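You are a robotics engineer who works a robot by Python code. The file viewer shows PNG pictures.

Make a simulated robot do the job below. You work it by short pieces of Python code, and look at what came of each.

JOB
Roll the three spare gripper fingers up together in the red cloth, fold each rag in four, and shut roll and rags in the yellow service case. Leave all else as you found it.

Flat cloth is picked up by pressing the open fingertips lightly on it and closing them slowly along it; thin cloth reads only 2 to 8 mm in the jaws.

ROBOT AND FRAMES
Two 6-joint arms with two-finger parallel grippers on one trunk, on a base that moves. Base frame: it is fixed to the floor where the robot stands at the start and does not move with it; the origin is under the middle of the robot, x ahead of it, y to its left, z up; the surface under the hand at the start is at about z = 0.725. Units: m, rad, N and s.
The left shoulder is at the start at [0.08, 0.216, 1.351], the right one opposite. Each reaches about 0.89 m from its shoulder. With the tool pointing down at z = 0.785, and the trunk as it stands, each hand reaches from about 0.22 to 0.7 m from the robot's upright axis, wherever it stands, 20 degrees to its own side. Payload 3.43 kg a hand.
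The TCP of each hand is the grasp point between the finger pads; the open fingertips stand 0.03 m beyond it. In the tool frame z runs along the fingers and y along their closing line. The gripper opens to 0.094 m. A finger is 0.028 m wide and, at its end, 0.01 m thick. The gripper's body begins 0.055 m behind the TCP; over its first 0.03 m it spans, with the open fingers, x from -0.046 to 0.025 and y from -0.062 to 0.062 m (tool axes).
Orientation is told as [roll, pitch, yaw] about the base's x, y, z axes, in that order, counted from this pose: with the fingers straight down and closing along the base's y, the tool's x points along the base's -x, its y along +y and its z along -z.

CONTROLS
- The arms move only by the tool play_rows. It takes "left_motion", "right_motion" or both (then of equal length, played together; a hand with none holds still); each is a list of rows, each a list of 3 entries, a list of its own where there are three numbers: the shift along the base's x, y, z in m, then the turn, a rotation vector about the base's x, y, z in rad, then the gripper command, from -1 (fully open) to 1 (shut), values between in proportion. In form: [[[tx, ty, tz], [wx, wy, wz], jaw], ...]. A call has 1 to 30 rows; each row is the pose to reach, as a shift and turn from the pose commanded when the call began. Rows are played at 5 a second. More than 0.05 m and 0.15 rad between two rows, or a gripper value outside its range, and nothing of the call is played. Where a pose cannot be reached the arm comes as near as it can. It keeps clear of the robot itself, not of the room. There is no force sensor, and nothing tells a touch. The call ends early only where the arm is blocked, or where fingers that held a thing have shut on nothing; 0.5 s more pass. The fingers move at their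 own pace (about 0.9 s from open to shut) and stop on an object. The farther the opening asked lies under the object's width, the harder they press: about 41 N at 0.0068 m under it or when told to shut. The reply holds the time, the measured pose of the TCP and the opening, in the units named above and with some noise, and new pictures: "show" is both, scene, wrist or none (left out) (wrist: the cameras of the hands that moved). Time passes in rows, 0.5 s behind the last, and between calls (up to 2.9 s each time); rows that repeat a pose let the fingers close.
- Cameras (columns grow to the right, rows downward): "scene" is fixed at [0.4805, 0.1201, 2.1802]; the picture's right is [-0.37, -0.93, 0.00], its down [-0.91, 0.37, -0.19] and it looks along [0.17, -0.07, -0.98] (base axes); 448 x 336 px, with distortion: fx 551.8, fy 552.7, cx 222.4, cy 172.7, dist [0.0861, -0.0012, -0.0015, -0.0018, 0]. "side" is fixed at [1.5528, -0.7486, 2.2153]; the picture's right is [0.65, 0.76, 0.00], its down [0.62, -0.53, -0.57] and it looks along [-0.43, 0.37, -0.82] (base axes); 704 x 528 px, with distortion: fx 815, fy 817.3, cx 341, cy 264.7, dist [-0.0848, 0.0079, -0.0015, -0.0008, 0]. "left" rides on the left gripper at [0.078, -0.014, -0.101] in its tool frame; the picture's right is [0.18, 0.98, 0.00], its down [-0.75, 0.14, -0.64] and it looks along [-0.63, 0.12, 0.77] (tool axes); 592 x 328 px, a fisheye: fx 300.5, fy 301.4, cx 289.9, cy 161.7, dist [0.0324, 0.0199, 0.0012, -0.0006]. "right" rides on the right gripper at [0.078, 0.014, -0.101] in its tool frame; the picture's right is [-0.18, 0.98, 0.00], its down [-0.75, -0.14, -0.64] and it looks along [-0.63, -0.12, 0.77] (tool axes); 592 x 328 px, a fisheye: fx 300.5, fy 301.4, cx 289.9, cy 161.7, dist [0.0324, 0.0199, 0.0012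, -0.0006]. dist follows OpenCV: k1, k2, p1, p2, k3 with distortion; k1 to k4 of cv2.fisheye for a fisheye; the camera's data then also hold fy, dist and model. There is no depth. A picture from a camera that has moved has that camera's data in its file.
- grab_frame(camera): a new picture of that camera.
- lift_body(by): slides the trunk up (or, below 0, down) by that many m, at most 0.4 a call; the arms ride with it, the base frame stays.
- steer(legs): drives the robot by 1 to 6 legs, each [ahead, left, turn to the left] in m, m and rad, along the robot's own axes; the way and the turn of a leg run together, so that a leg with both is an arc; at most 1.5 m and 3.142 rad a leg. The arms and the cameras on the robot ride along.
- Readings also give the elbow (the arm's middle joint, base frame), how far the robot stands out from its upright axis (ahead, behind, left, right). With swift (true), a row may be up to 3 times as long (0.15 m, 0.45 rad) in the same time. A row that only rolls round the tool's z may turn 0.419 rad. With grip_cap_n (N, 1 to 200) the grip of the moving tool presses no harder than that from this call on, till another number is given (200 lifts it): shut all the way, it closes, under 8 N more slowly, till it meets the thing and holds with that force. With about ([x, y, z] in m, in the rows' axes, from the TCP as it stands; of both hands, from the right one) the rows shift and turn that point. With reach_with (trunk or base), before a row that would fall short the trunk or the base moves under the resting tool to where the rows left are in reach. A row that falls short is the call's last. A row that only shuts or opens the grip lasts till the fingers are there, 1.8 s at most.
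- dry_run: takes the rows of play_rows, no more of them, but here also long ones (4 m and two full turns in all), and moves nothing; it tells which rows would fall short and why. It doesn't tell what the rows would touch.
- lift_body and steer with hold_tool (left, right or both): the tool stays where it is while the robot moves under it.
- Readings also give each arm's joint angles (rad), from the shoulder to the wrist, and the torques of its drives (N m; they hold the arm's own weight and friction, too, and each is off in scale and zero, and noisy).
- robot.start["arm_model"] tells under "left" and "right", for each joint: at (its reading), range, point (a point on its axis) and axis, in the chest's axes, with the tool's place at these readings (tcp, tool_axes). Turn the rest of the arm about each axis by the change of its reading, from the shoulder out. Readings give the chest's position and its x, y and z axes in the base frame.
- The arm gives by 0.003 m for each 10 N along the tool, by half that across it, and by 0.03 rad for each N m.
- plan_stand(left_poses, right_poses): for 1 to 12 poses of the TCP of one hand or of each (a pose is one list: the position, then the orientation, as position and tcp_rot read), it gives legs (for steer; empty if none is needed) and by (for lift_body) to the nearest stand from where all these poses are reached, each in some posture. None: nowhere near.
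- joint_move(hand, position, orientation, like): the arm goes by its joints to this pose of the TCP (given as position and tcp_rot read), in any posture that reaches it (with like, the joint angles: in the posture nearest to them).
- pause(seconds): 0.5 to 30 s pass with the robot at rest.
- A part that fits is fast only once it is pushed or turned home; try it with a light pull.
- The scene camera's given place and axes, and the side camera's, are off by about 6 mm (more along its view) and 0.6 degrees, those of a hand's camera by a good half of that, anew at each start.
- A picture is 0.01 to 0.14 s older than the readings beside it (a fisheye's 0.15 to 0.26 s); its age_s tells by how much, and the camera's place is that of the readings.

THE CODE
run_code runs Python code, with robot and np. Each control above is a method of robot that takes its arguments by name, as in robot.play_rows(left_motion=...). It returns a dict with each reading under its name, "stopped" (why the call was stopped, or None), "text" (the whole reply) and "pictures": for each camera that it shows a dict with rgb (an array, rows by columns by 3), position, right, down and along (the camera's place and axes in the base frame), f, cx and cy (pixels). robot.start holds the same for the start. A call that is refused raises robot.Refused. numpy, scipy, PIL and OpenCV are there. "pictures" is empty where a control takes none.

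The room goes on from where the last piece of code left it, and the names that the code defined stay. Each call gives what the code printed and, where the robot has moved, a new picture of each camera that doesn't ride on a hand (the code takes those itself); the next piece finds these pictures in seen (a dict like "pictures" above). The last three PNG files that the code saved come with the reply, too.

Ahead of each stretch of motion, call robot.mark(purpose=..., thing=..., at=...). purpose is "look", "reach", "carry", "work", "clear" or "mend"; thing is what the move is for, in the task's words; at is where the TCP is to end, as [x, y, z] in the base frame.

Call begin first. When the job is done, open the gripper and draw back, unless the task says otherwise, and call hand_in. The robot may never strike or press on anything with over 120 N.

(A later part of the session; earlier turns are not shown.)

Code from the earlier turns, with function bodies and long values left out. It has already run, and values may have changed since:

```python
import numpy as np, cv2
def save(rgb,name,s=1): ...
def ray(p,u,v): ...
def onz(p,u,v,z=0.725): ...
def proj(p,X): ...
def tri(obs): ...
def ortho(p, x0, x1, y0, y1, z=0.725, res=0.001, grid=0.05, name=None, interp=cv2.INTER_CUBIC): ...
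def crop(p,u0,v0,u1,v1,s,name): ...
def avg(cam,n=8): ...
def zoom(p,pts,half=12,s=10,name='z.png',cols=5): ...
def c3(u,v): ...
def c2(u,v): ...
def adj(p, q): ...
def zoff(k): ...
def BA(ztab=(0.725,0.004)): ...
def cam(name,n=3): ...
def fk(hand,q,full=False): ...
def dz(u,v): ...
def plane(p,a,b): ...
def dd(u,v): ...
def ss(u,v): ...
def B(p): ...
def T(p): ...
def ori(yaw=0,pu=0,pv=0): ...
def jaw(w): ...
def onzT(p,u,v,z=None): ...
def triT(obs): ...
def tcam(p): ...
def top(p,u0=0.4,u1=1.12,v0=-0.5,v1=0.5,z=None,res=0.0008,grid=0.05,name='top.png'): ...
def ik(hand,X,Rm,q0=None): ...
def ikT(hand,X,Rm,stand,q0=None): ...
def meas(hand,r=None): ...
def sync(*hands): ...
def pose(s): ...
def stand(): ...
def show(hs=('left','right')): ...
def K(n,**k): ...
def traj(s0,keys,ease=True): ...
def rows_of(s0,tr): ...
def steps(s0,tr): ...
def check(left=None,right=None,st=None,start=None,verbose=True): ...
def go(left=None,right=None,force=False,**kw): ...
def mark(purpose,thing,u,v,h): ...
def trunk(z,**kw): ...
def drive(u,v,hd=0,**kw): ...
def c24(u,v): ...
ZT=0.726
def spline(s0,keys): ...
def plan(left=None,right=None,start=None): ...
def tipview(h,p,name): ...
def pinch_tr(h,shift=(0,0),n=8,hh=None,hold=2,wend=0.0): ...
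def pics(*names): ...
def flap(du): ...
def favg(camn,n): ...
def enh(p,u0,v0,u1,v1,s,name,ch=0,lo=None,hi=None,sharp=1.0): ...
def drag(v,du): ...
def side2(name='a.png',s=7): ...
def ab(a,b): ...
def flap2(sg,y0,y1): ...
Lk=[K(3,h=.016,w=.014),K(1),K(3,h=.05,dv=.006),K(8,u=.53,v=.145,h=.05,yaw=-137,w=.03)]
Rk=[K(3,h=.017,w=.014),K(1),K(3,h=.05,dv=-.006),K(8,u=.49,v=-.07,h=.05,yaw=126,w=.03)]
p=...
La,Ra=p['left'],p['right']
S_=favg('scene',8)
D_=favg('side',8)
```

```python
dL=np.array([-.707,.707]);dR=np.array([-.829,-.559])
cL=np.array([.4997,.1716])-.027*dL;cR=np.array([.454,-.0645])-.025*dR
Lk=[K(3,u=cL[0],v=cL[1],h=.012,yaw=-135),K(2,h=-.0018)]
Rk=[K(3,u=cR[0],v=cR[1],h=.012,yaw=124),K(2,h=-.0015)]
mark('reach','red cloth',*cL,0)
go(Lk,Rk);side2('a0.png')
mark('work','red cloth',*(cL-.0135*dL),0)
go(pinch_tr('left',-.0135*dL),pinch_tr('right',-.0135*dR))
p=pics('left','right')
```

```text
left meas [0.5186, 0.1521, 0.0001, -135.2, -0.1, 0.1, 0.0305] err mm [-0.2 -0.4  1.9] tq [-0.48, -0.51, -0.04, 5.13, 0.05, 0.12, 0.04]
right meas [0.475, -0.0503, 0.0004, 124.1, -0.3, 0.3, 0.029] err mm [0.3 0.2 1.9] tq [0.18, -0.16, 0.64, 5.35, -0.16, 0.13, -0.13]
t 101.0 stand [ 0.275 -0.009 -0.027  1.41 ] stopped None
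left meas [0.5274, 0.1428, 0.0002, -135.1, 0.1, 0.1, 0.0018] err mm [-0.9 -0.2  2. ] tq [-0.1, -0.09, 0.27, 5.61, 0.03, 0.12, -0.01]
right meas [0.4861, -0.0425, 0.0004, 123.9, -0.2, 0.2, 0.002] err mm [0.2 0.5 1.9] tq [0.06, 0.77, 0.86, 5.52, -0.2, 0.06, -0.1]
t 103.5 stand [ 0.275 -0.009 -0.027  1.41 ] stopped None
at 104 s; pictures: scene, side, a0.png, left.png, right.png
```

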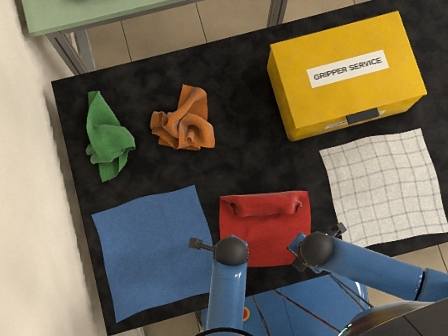

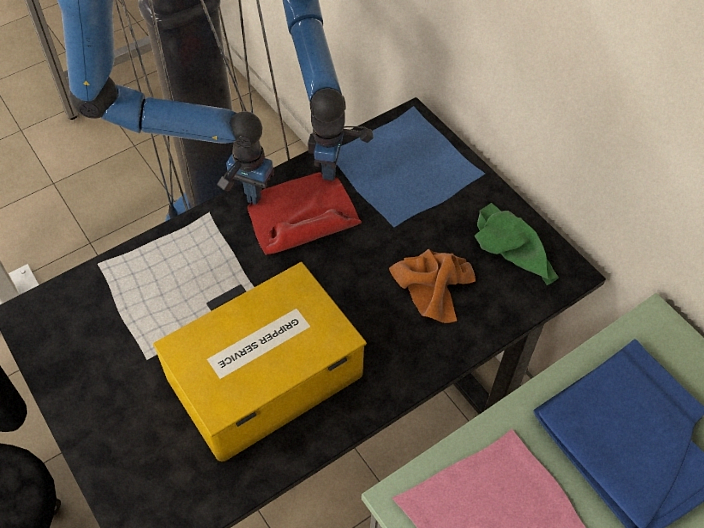

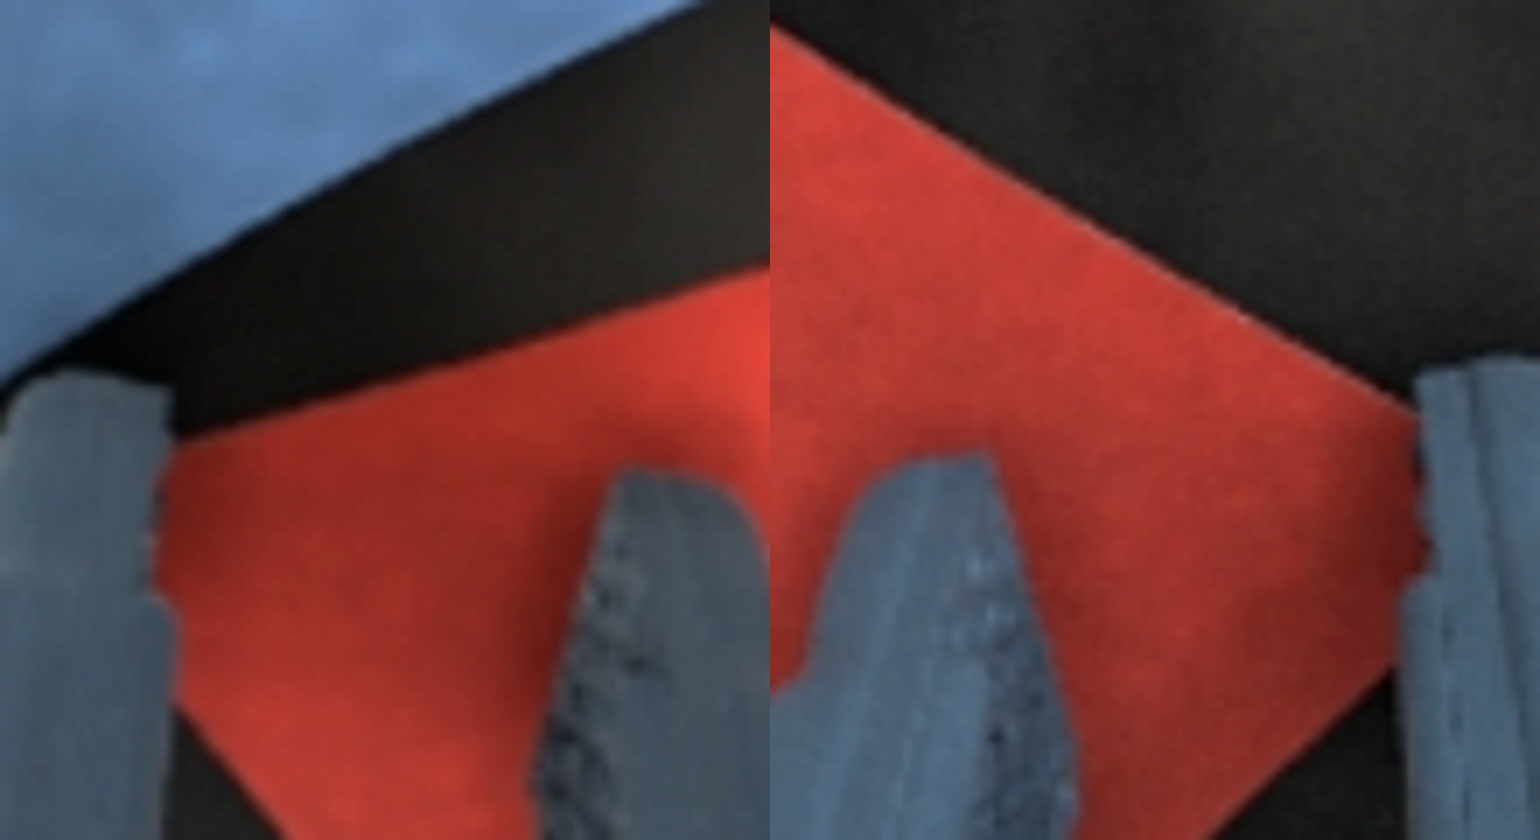

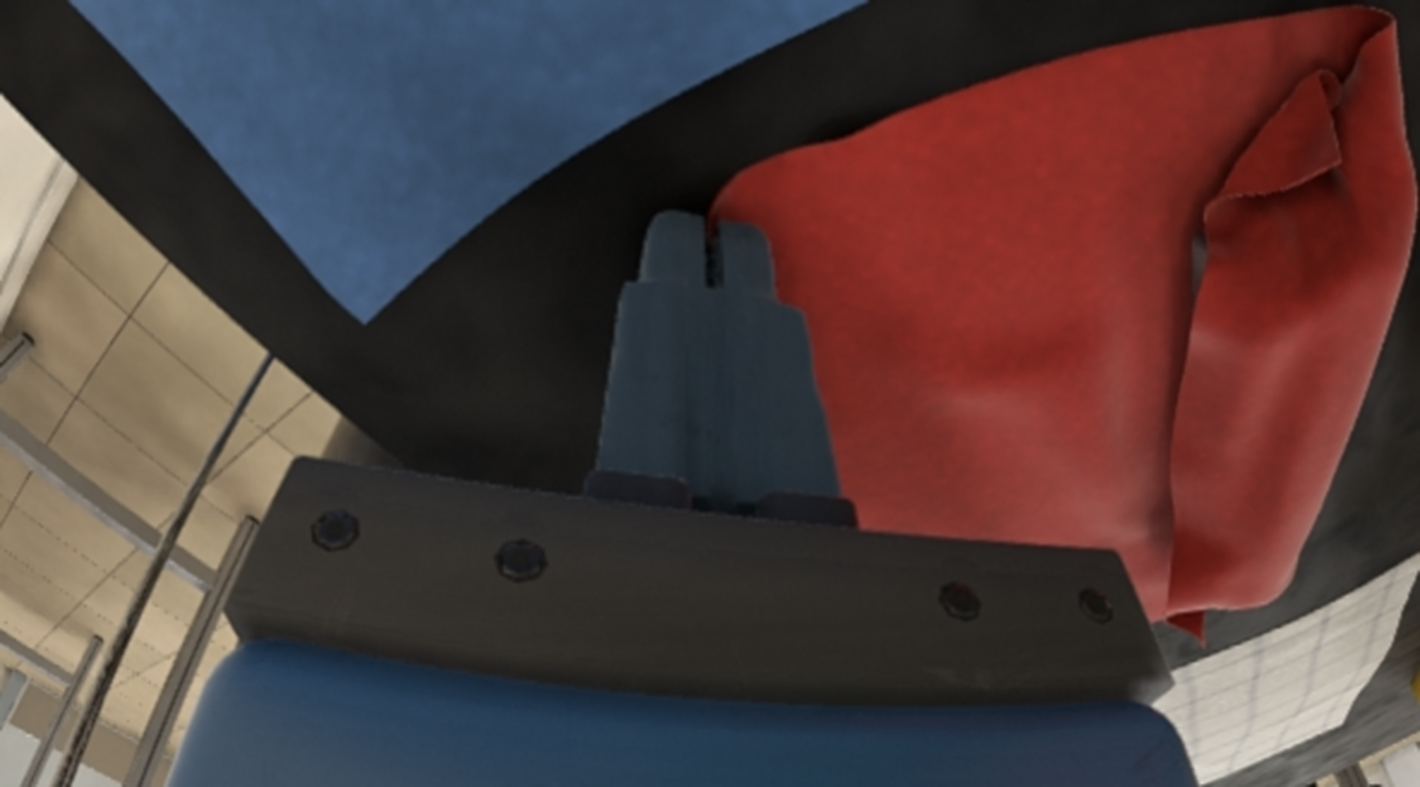

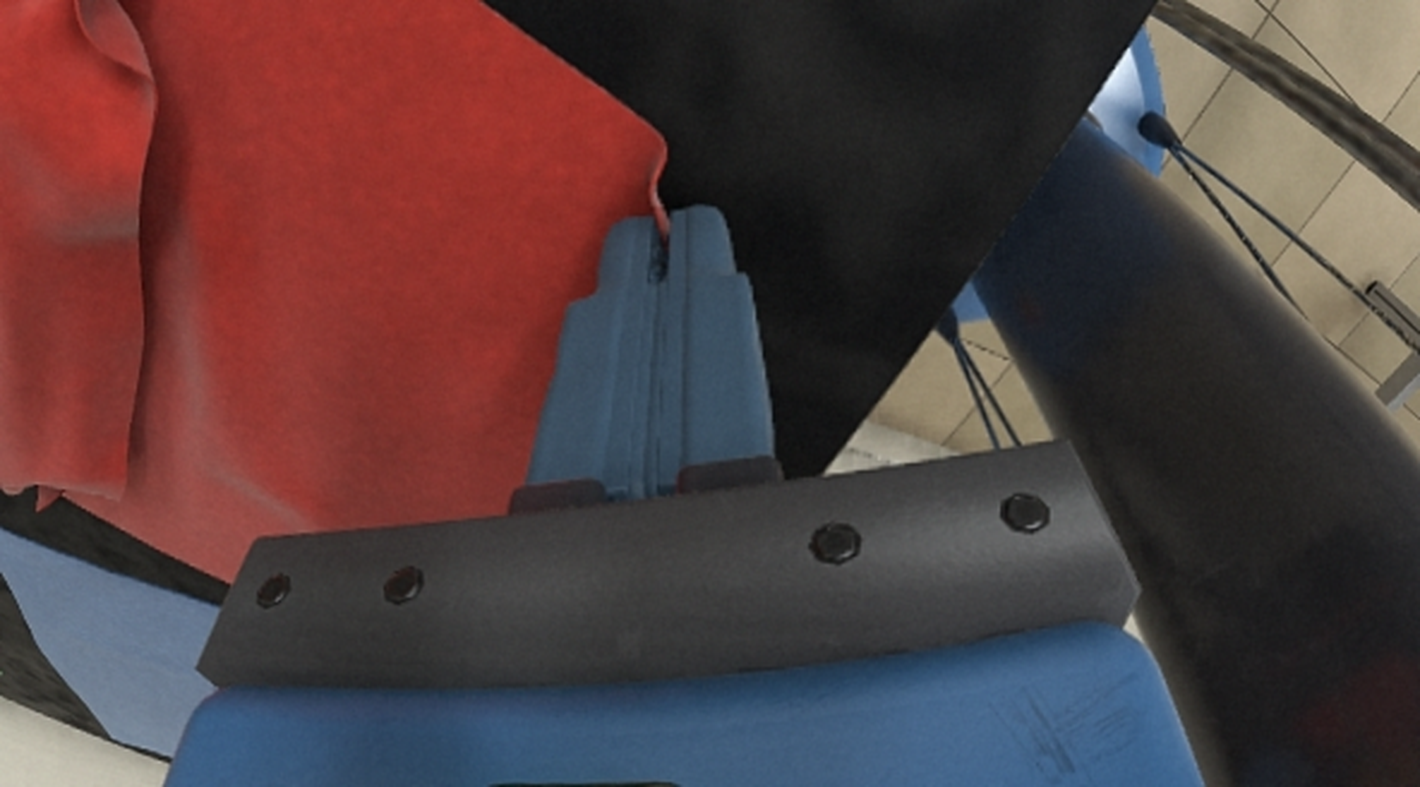

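```python
Fc=np.array([.6665,.011]);ang=np.radians(-11.5);Av=np.array([np.cos(ang),np.sin(ang)]);Bv=np.array([-np.sin(ang),np.cos(ang)])
def tail(b,y0,y1):
    return [K(n,**ab(a,b),h=h,yaw=y0+(y1-y0)*f) for n,a,h,f in [(3,-.152,.042,.08),(3,-.112,.088,.26),(3,-.05,.112,.48),(3,0,.104,.66),(3,.032,.074,.84),(3,.043,.036,.96),(3,.040,.008,1)]]
Lk,Rk=tail(.098,-135,-50),tail(-.088,124,36)
if check(Lk,Rk):
    mark('work','red cloth',**ab(.04,.098),h=.008)
    go(Lk,Rk);p=pics('left','right');crop(cam('side',6),240,170,400,290,7,'d.png')
```

```text
left rows 21 step 0.024 0.114 unreach [] 0.0 elbowq 1.30..2.00 wristq -1.77 roll -1.97..-0.59 elbow zmin 1.05 vmax 0.25
right rows 21 step 0.024 0.118 unreach [] 0.0 elbowq 1.39..1.97 wristq -1.77 roll -1.20..-0.23 elbow zmin 1.05 vmax -0.20
left meas [0.7247, 0.0986, 0.0083, -49.9, -0.1, -0.1, 0.0018] err mm [-0.5 -0.5  0.3] tq [0.29, 10.82, 0.02, 6.75, -0.1, 0.09, -0.02]
right meas [0.6887, -0.0832, 0.0088, 36.1, 0.1, 0.3, 0.002] err mm [0.5 0.  0.8] tq [-0.12, 8.44, 0.77, 6.22, -0.21, 0.02, -0.05]
t 108.2 stand [ 0.276 -0.009 -0.027  1.41 ] stopped None
at 108 s; pictures: scene, side, left.png, right.png, d.png
```

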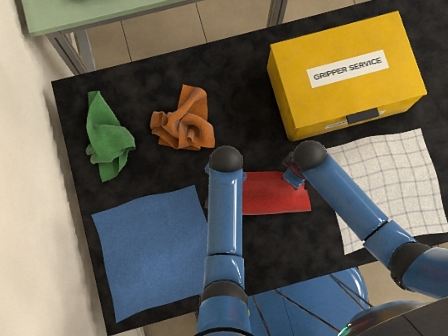

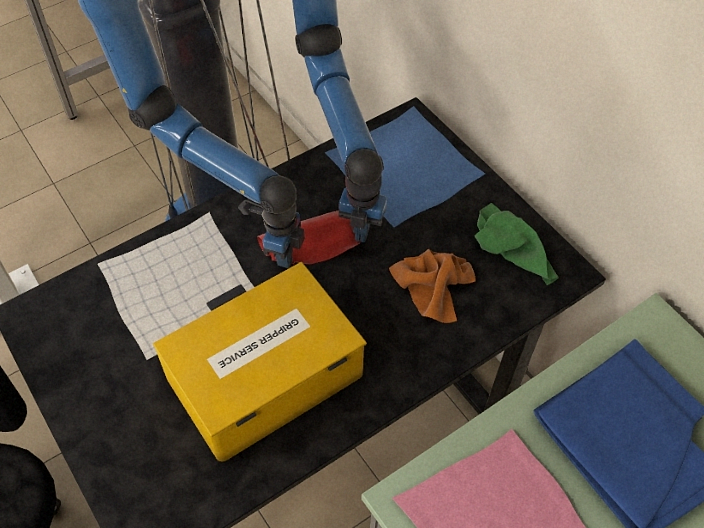

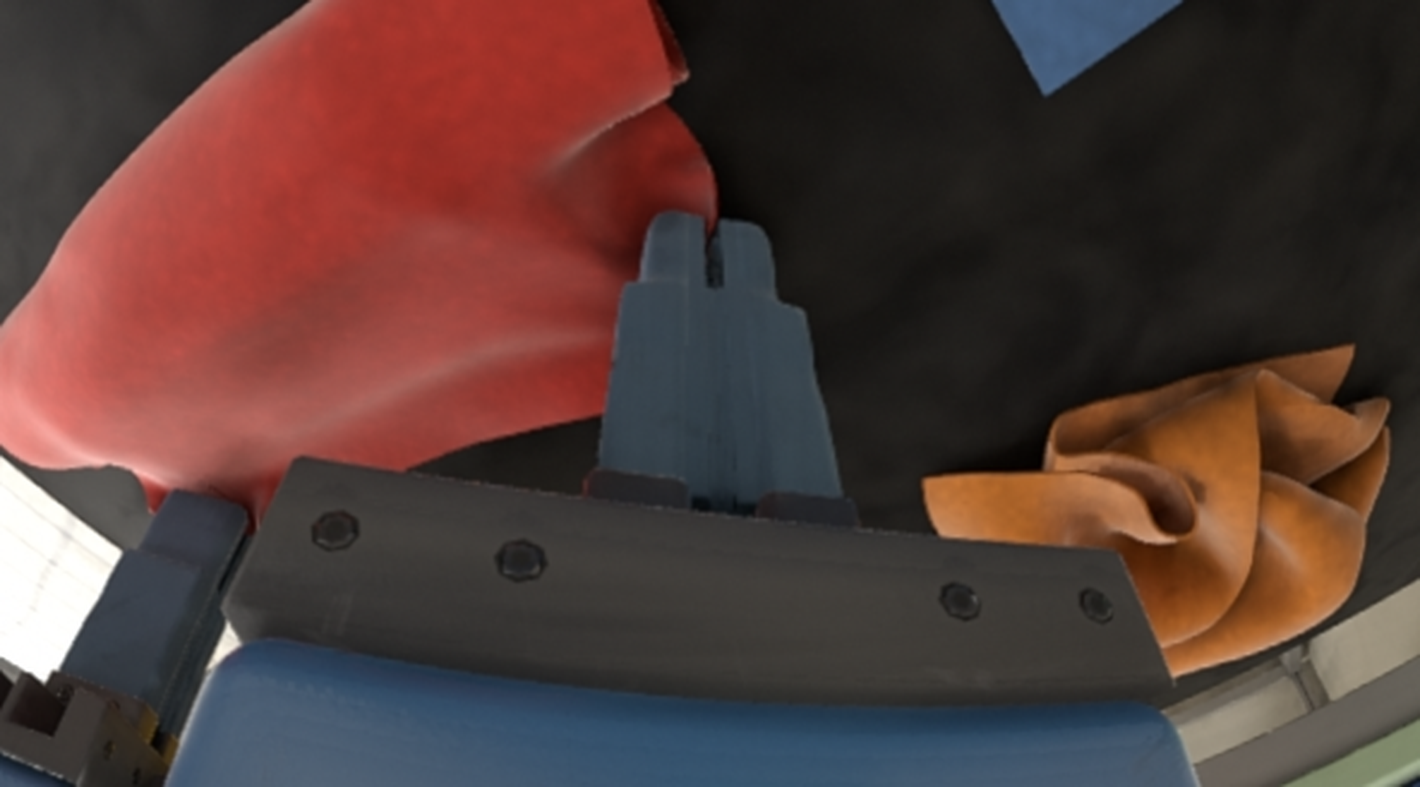

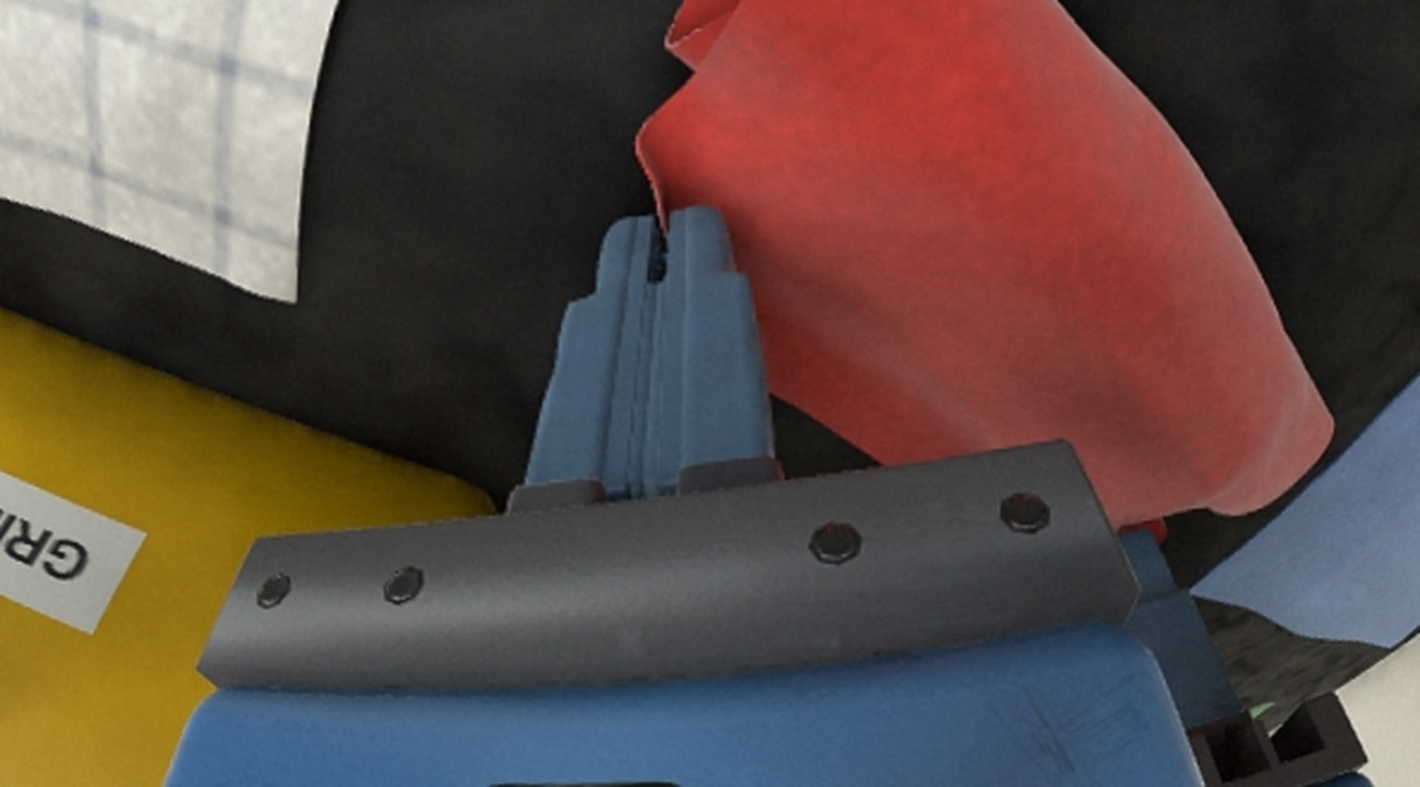

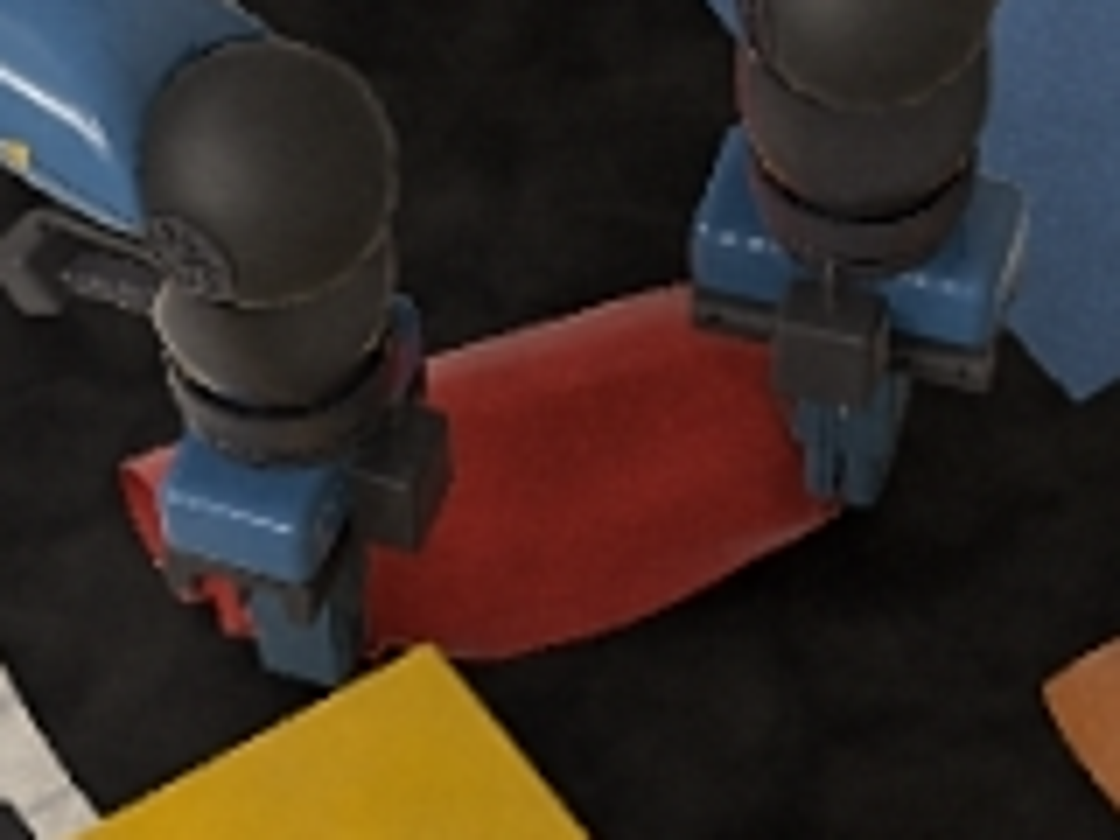

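```python
Lk=[K(3,**ab(.047,.098),h=.005),K(3,w=.022),K(3,h=.045,dv=.008),K(4,u=.70,v=.22,h=.075,yaw=-60)]
Rk=[K(3,**ab(.047,-.088),h=.005),K(3,w=.022),K(3,h=.045,dv=-.004),K(4,u=.66,v=-.10,h=.07,yaw=60,w=.06)]
mark('clear','red cloth',.70,.22,.075)
go(Lk,Rk);S_=favg('scene',8);D_=favg('side',8)
top(S_,.56,.76,-.14,.17,z=ZT+.012,res=.00025,grid=.02,name='s.png');top(D_,.56,.76,-.14,.17,z=ZT+.012,res=.00025,grid=.02,name='d.png');p=pics('right')
```

```text
left meas [0.6985, 0.2199, 0.0756, -60.2, -0.1, -0.1, 0.0222] err mm [-1.5 -0.1  0.6] tq [-0.58, 8.76, 0.16, 6.56, -0.12, 0.05, -0.04]
right meas [0.6605, -0.1002, 0.0707, 60.1, 0.2, 0.2, 0.06] err mm [ 0.5 -0.2  0.7] tq [-0.06, 6.4, 0.92, 6.55, -0.21, -0.01, -0.05]
t 116.4 stand [ 0.276 -0.009 -0.027  1.41 ] stopped None
at 116 s; pictures: scene, side, s.png, d.png, right.png
```

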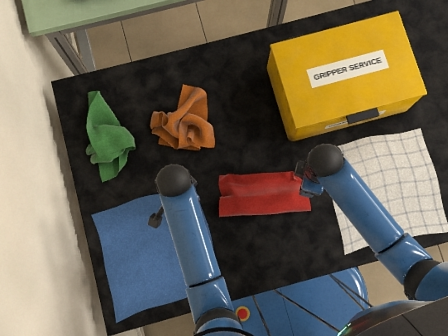

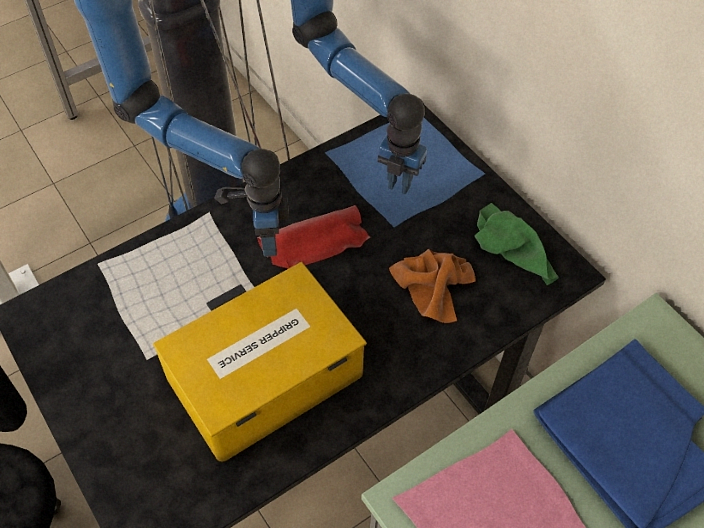

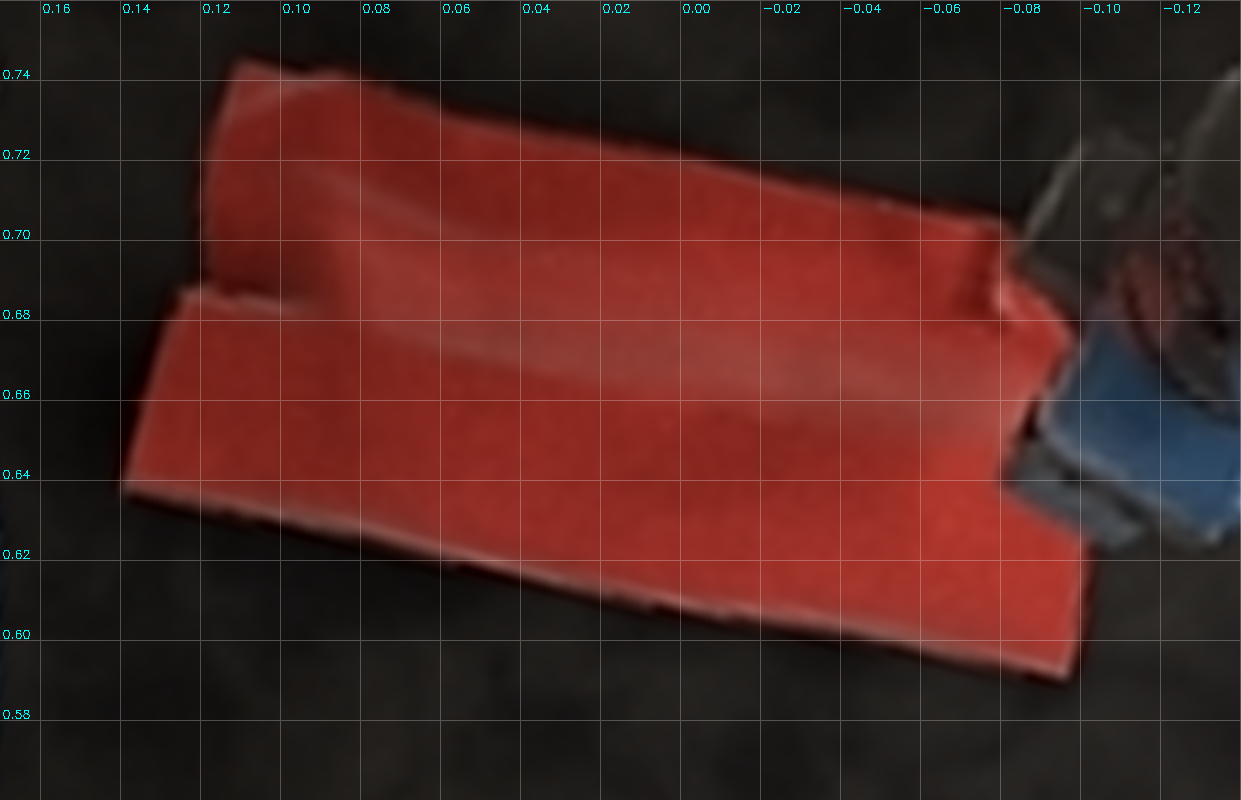

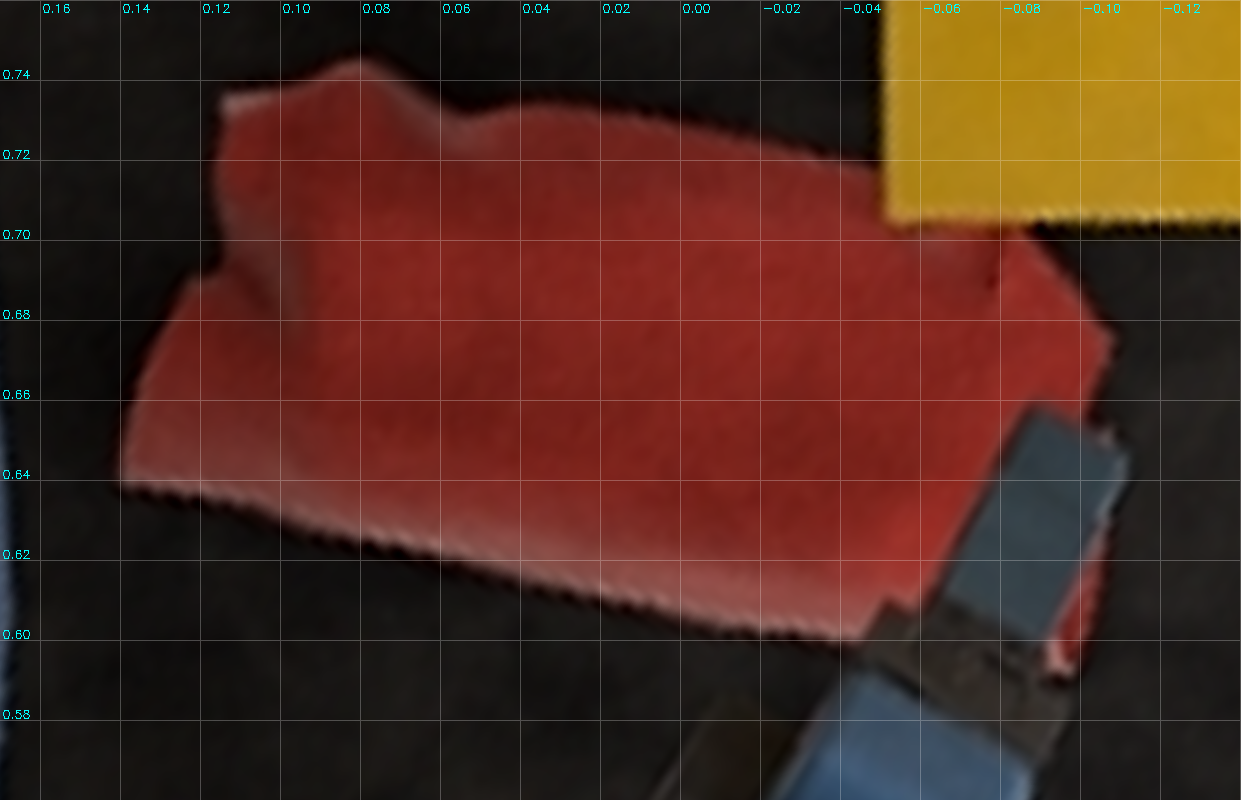

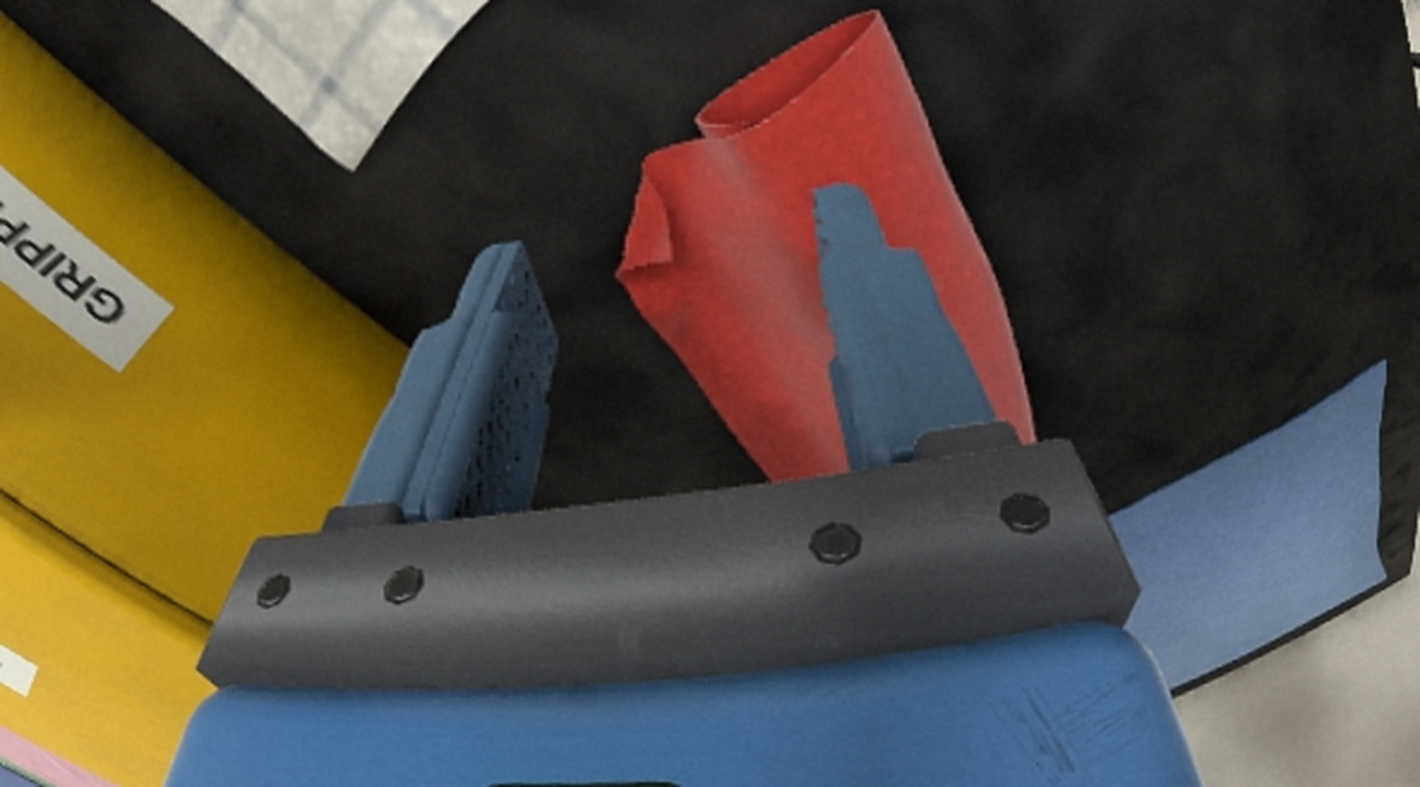

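```python
Rk=[K(5,**ab(-.028,.0),h=.06,yaw=78.5,w=.084),K(4,h=.004)]
mark('reach','roll',**ab(-.028,0),h=.004)
go(None,Rk);save(cam('right')['rgb'],'r0.png',2.4)
go(None,pinch_tr('right',(0,0),n=8,wend=.02,hold=3),grip_cap_n=15)
p=pics('right','left')
```

```text
right meas [0.6395, 0.0167, 0.0047, 78.8, 0.2, 0.4, 0.085] err mm [0.4 0.1 0.7] tq [-0.22, 8.11, 0.64, 6.69, -0.22, -0.02, -0.08]
t 118.6 stand [ 0.276 -0.009 -0.027  1.41 ] stopped None
right meas [0.6399, 0.016, 0.0053, 78.8, 0.2, 0.4, 0.04] err mm [ 0.9 -0.6  1.3] tq [0.02, 7.71, 0.79, 6.04, -0.14, -0.17, -0.09]
t 123.4 stand [ 0.276 -0.009 -0.027  1.41 ] stopped None
at 124 s; pictures: scene, side, r0.png, right.png, left.png
```

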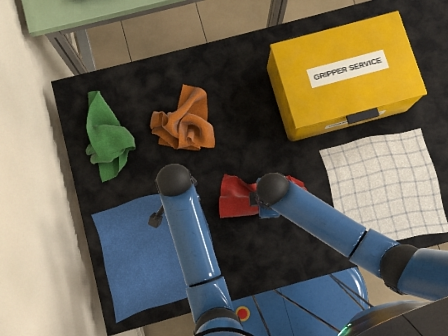

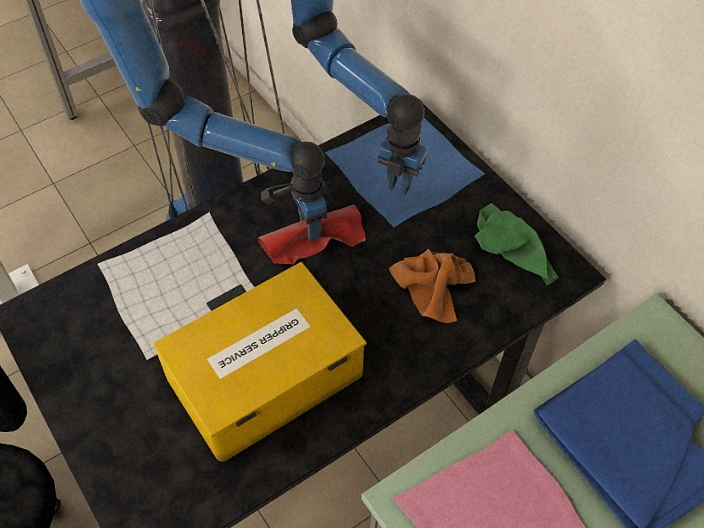

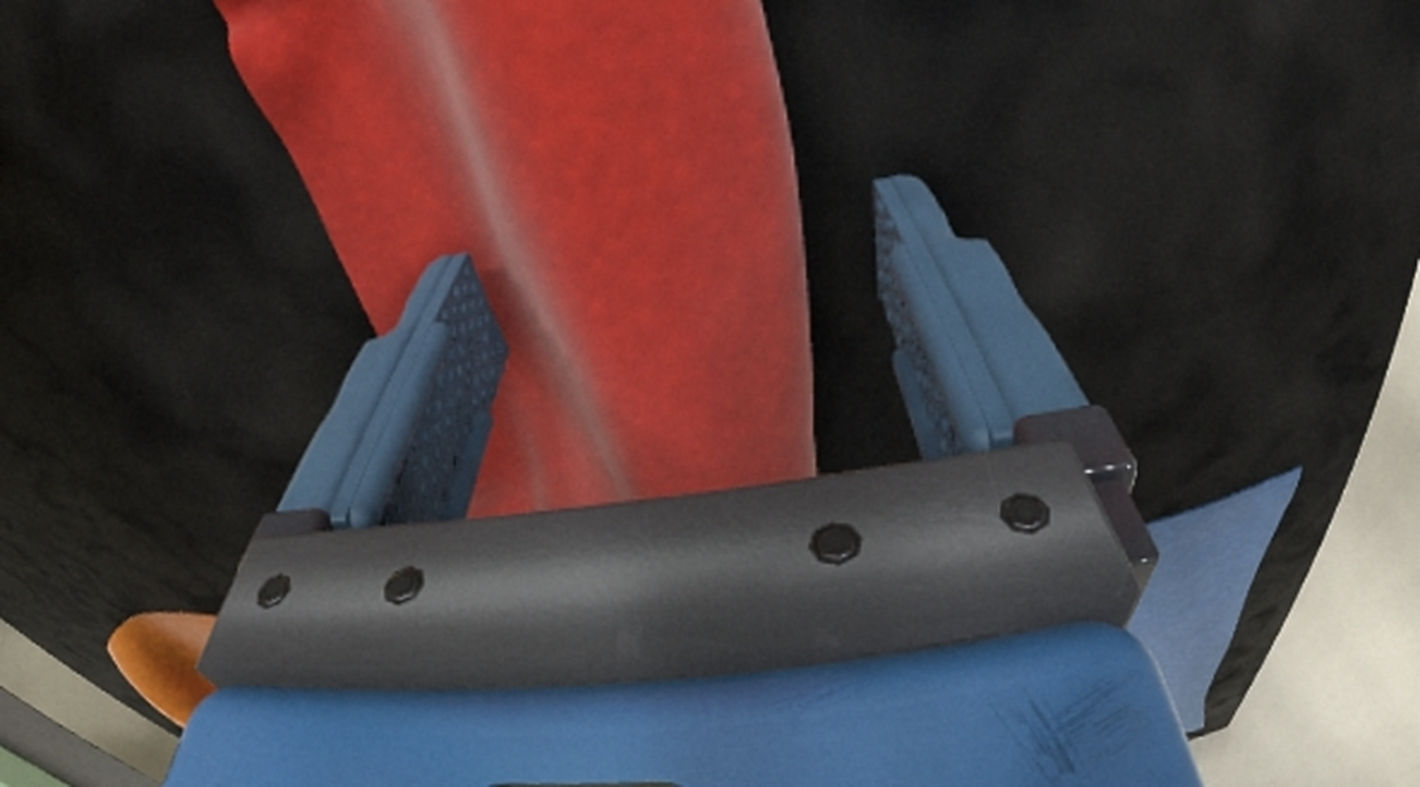

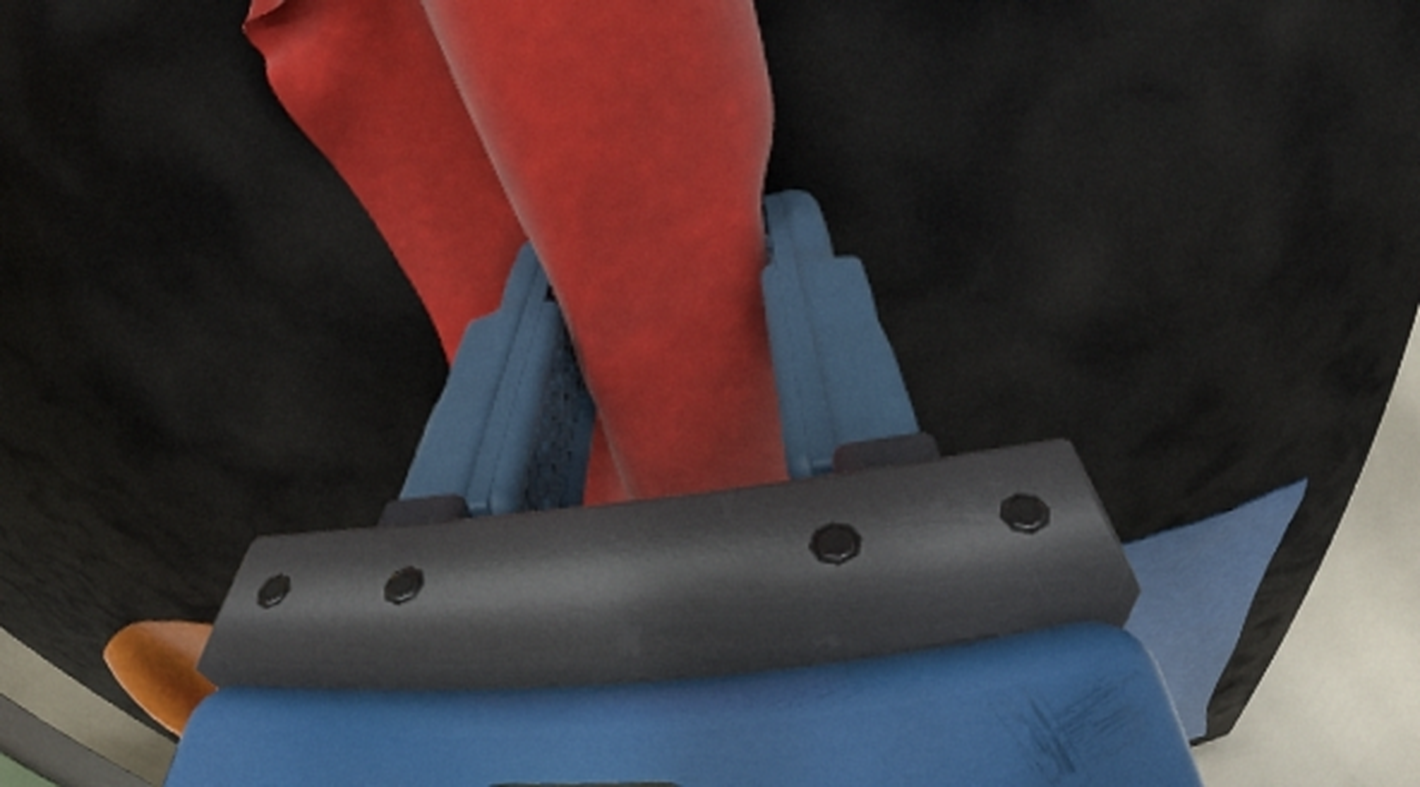

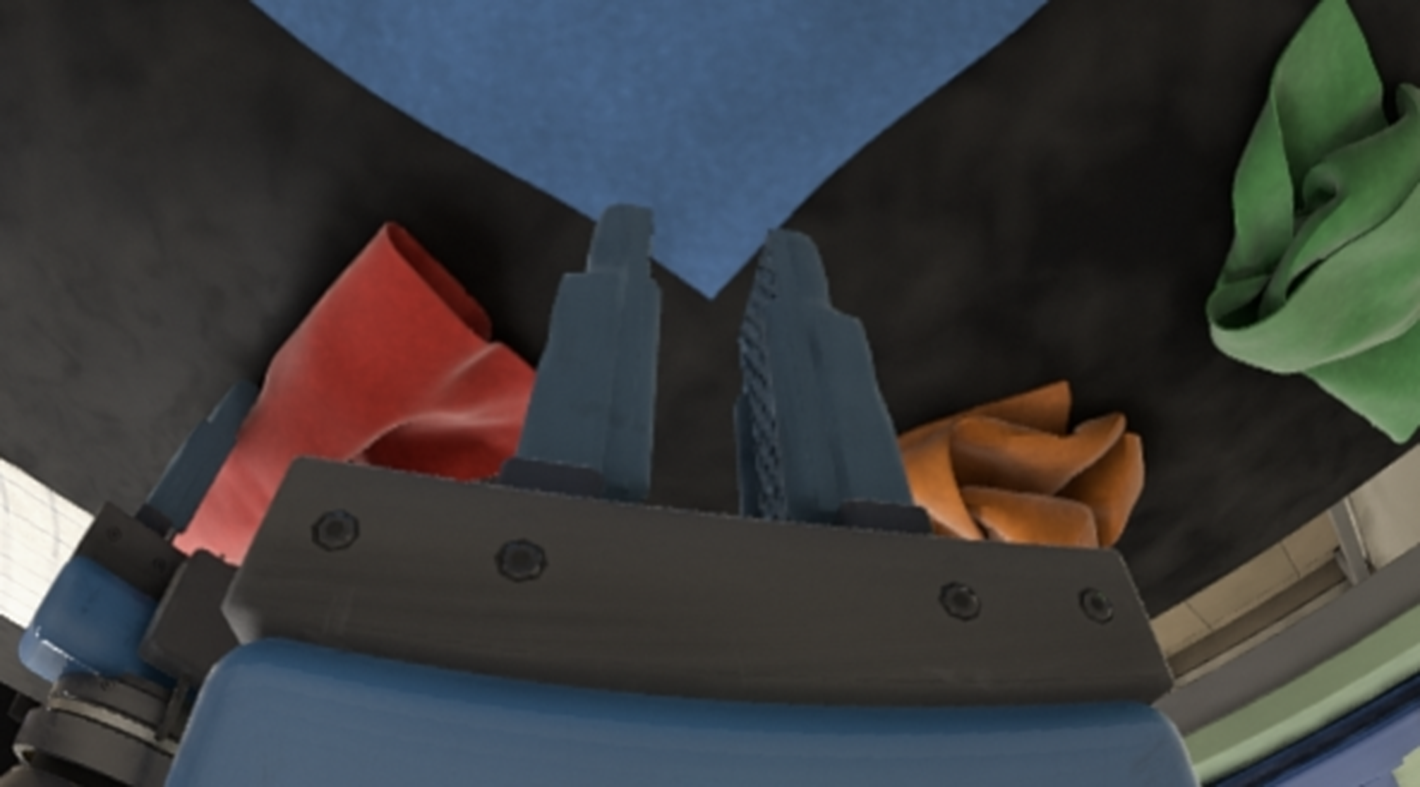

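```python
Rk=[K(4,h=.06),K(6,u=.615,v=-.22,h=.085,yaw=42,pv=-5),K(8,u=.60,v=-.50,h=.065,yaw=0,pv=-35)]
if check(None,Rk):
    mark('carry','roll',.60,-.58,.006)
    go(None,Rk);p=pics('right');crop(cam('side',6),0,200,220,420,5,'d.png')
```

```text
right rows 20 step 0.047 0.128 unreach [] 0.0 elbowq 1.38..1.94 wristq -1.69 roll -0.67..-0.39 elbow zmin 1.05 vmax -0.18
STOPPED stopped in row 19 (right hand): the held thing left the tool; the commanded pose is now the measured one
t: 127.8
left_position: [0.7193, 0.1417, 0.8315]
left_tcp_rot: [-0.002, 0.002, -1.161]
left_width: 0.0222
left_joint angles: [0.038, -0.033, 0.0, 1.689, 0.0, -1.656, -1.089]
left_joint torques: [0.0, 7.97, 0.05, 7.06, -0.03, -0.02, -0.01]
left_elbow: [0.401, 0.164, 1.047]
right_position: [0.5498, -0.5109, 0.8216]
right_tcp_rot: [-0.52, 0.049, -0.023]
right_width: 0.025
right_joint angles: [0.454, -0.216, 0.0, 1.749, -0.482, -1.316, -0.482]
right_joint torques: [0.61, 4.3, 0.7, 7.29, -0.7, 0.11, -0.15]
right_elbow: [0.294, -0.24, 1.049]
right joints allow a turn about the tool's z of: [3.491, -2.443]
trunk travel left (down, up): [-0.742, 0.098]
robot x, y, heading: [0.2754, -0.0434, -0.108]
stands out: [0.48, 0.38, 0.33, 0.47]
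chest position: [0.273, -0.0393, 1.4103]
chest axes: [[0.9939, -0.1102, -0.0001], [0.1102, 0.9939, -0.0001], [0.0001, 0.0001, 1.0]]
stopped in row 19 (right hand): the held thing left the tool; the commanded pose is now the measured one
right meas [0.6026, -0.4624, 0.0696, 5.7, 0.0, -29.9, 0.025] err mm [ 2.6 37.6  4.6] tq [0.61, 4.3, 0.7, 7.29, -0.7, 0.11, -0.15]
t 127.8 stand [ 0.276 -0.009 -0.027  1.41 ] stopped stopped in row 19 (right hand): the held thing left the tool; the commanded pose is now the measured one
Traceback (most recent call last):
  File "code50", line 5, in <module>
    go(None,Rk);p=pics('right');crop(cam('side',6),0,200,220,420,5,'d.png')
    ~~^^^^^^^^^
RuntimeError: stopped
at 128 s; pictures: scene, side
```

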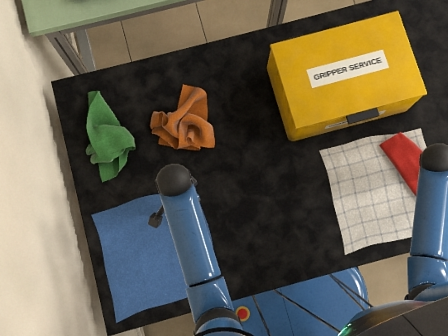

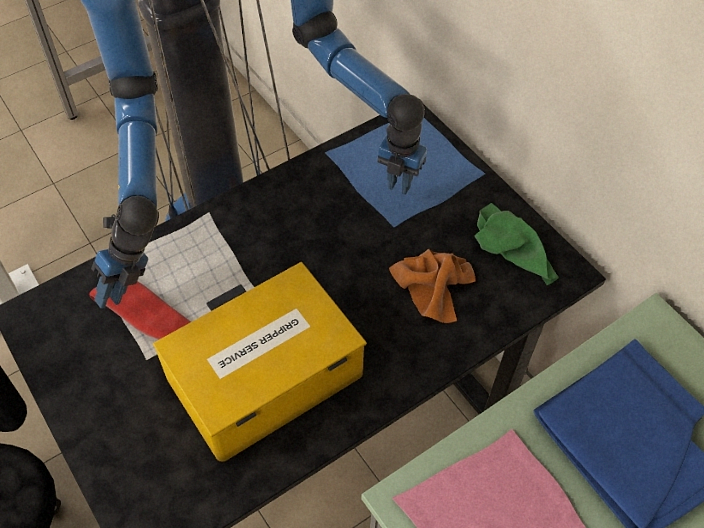

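```python
p=pics('right');D_=favg('side',12);S_=favg('scene',12)
crop(D_,70,230,230,370,7,'d.png');top(S_,.42,.78,-.56,-.14,z=ZT+.015,res=.0004,grid=.02,name='s.png');
```

```text
at 128 s; pictures: right.png, d.png, s.png
```

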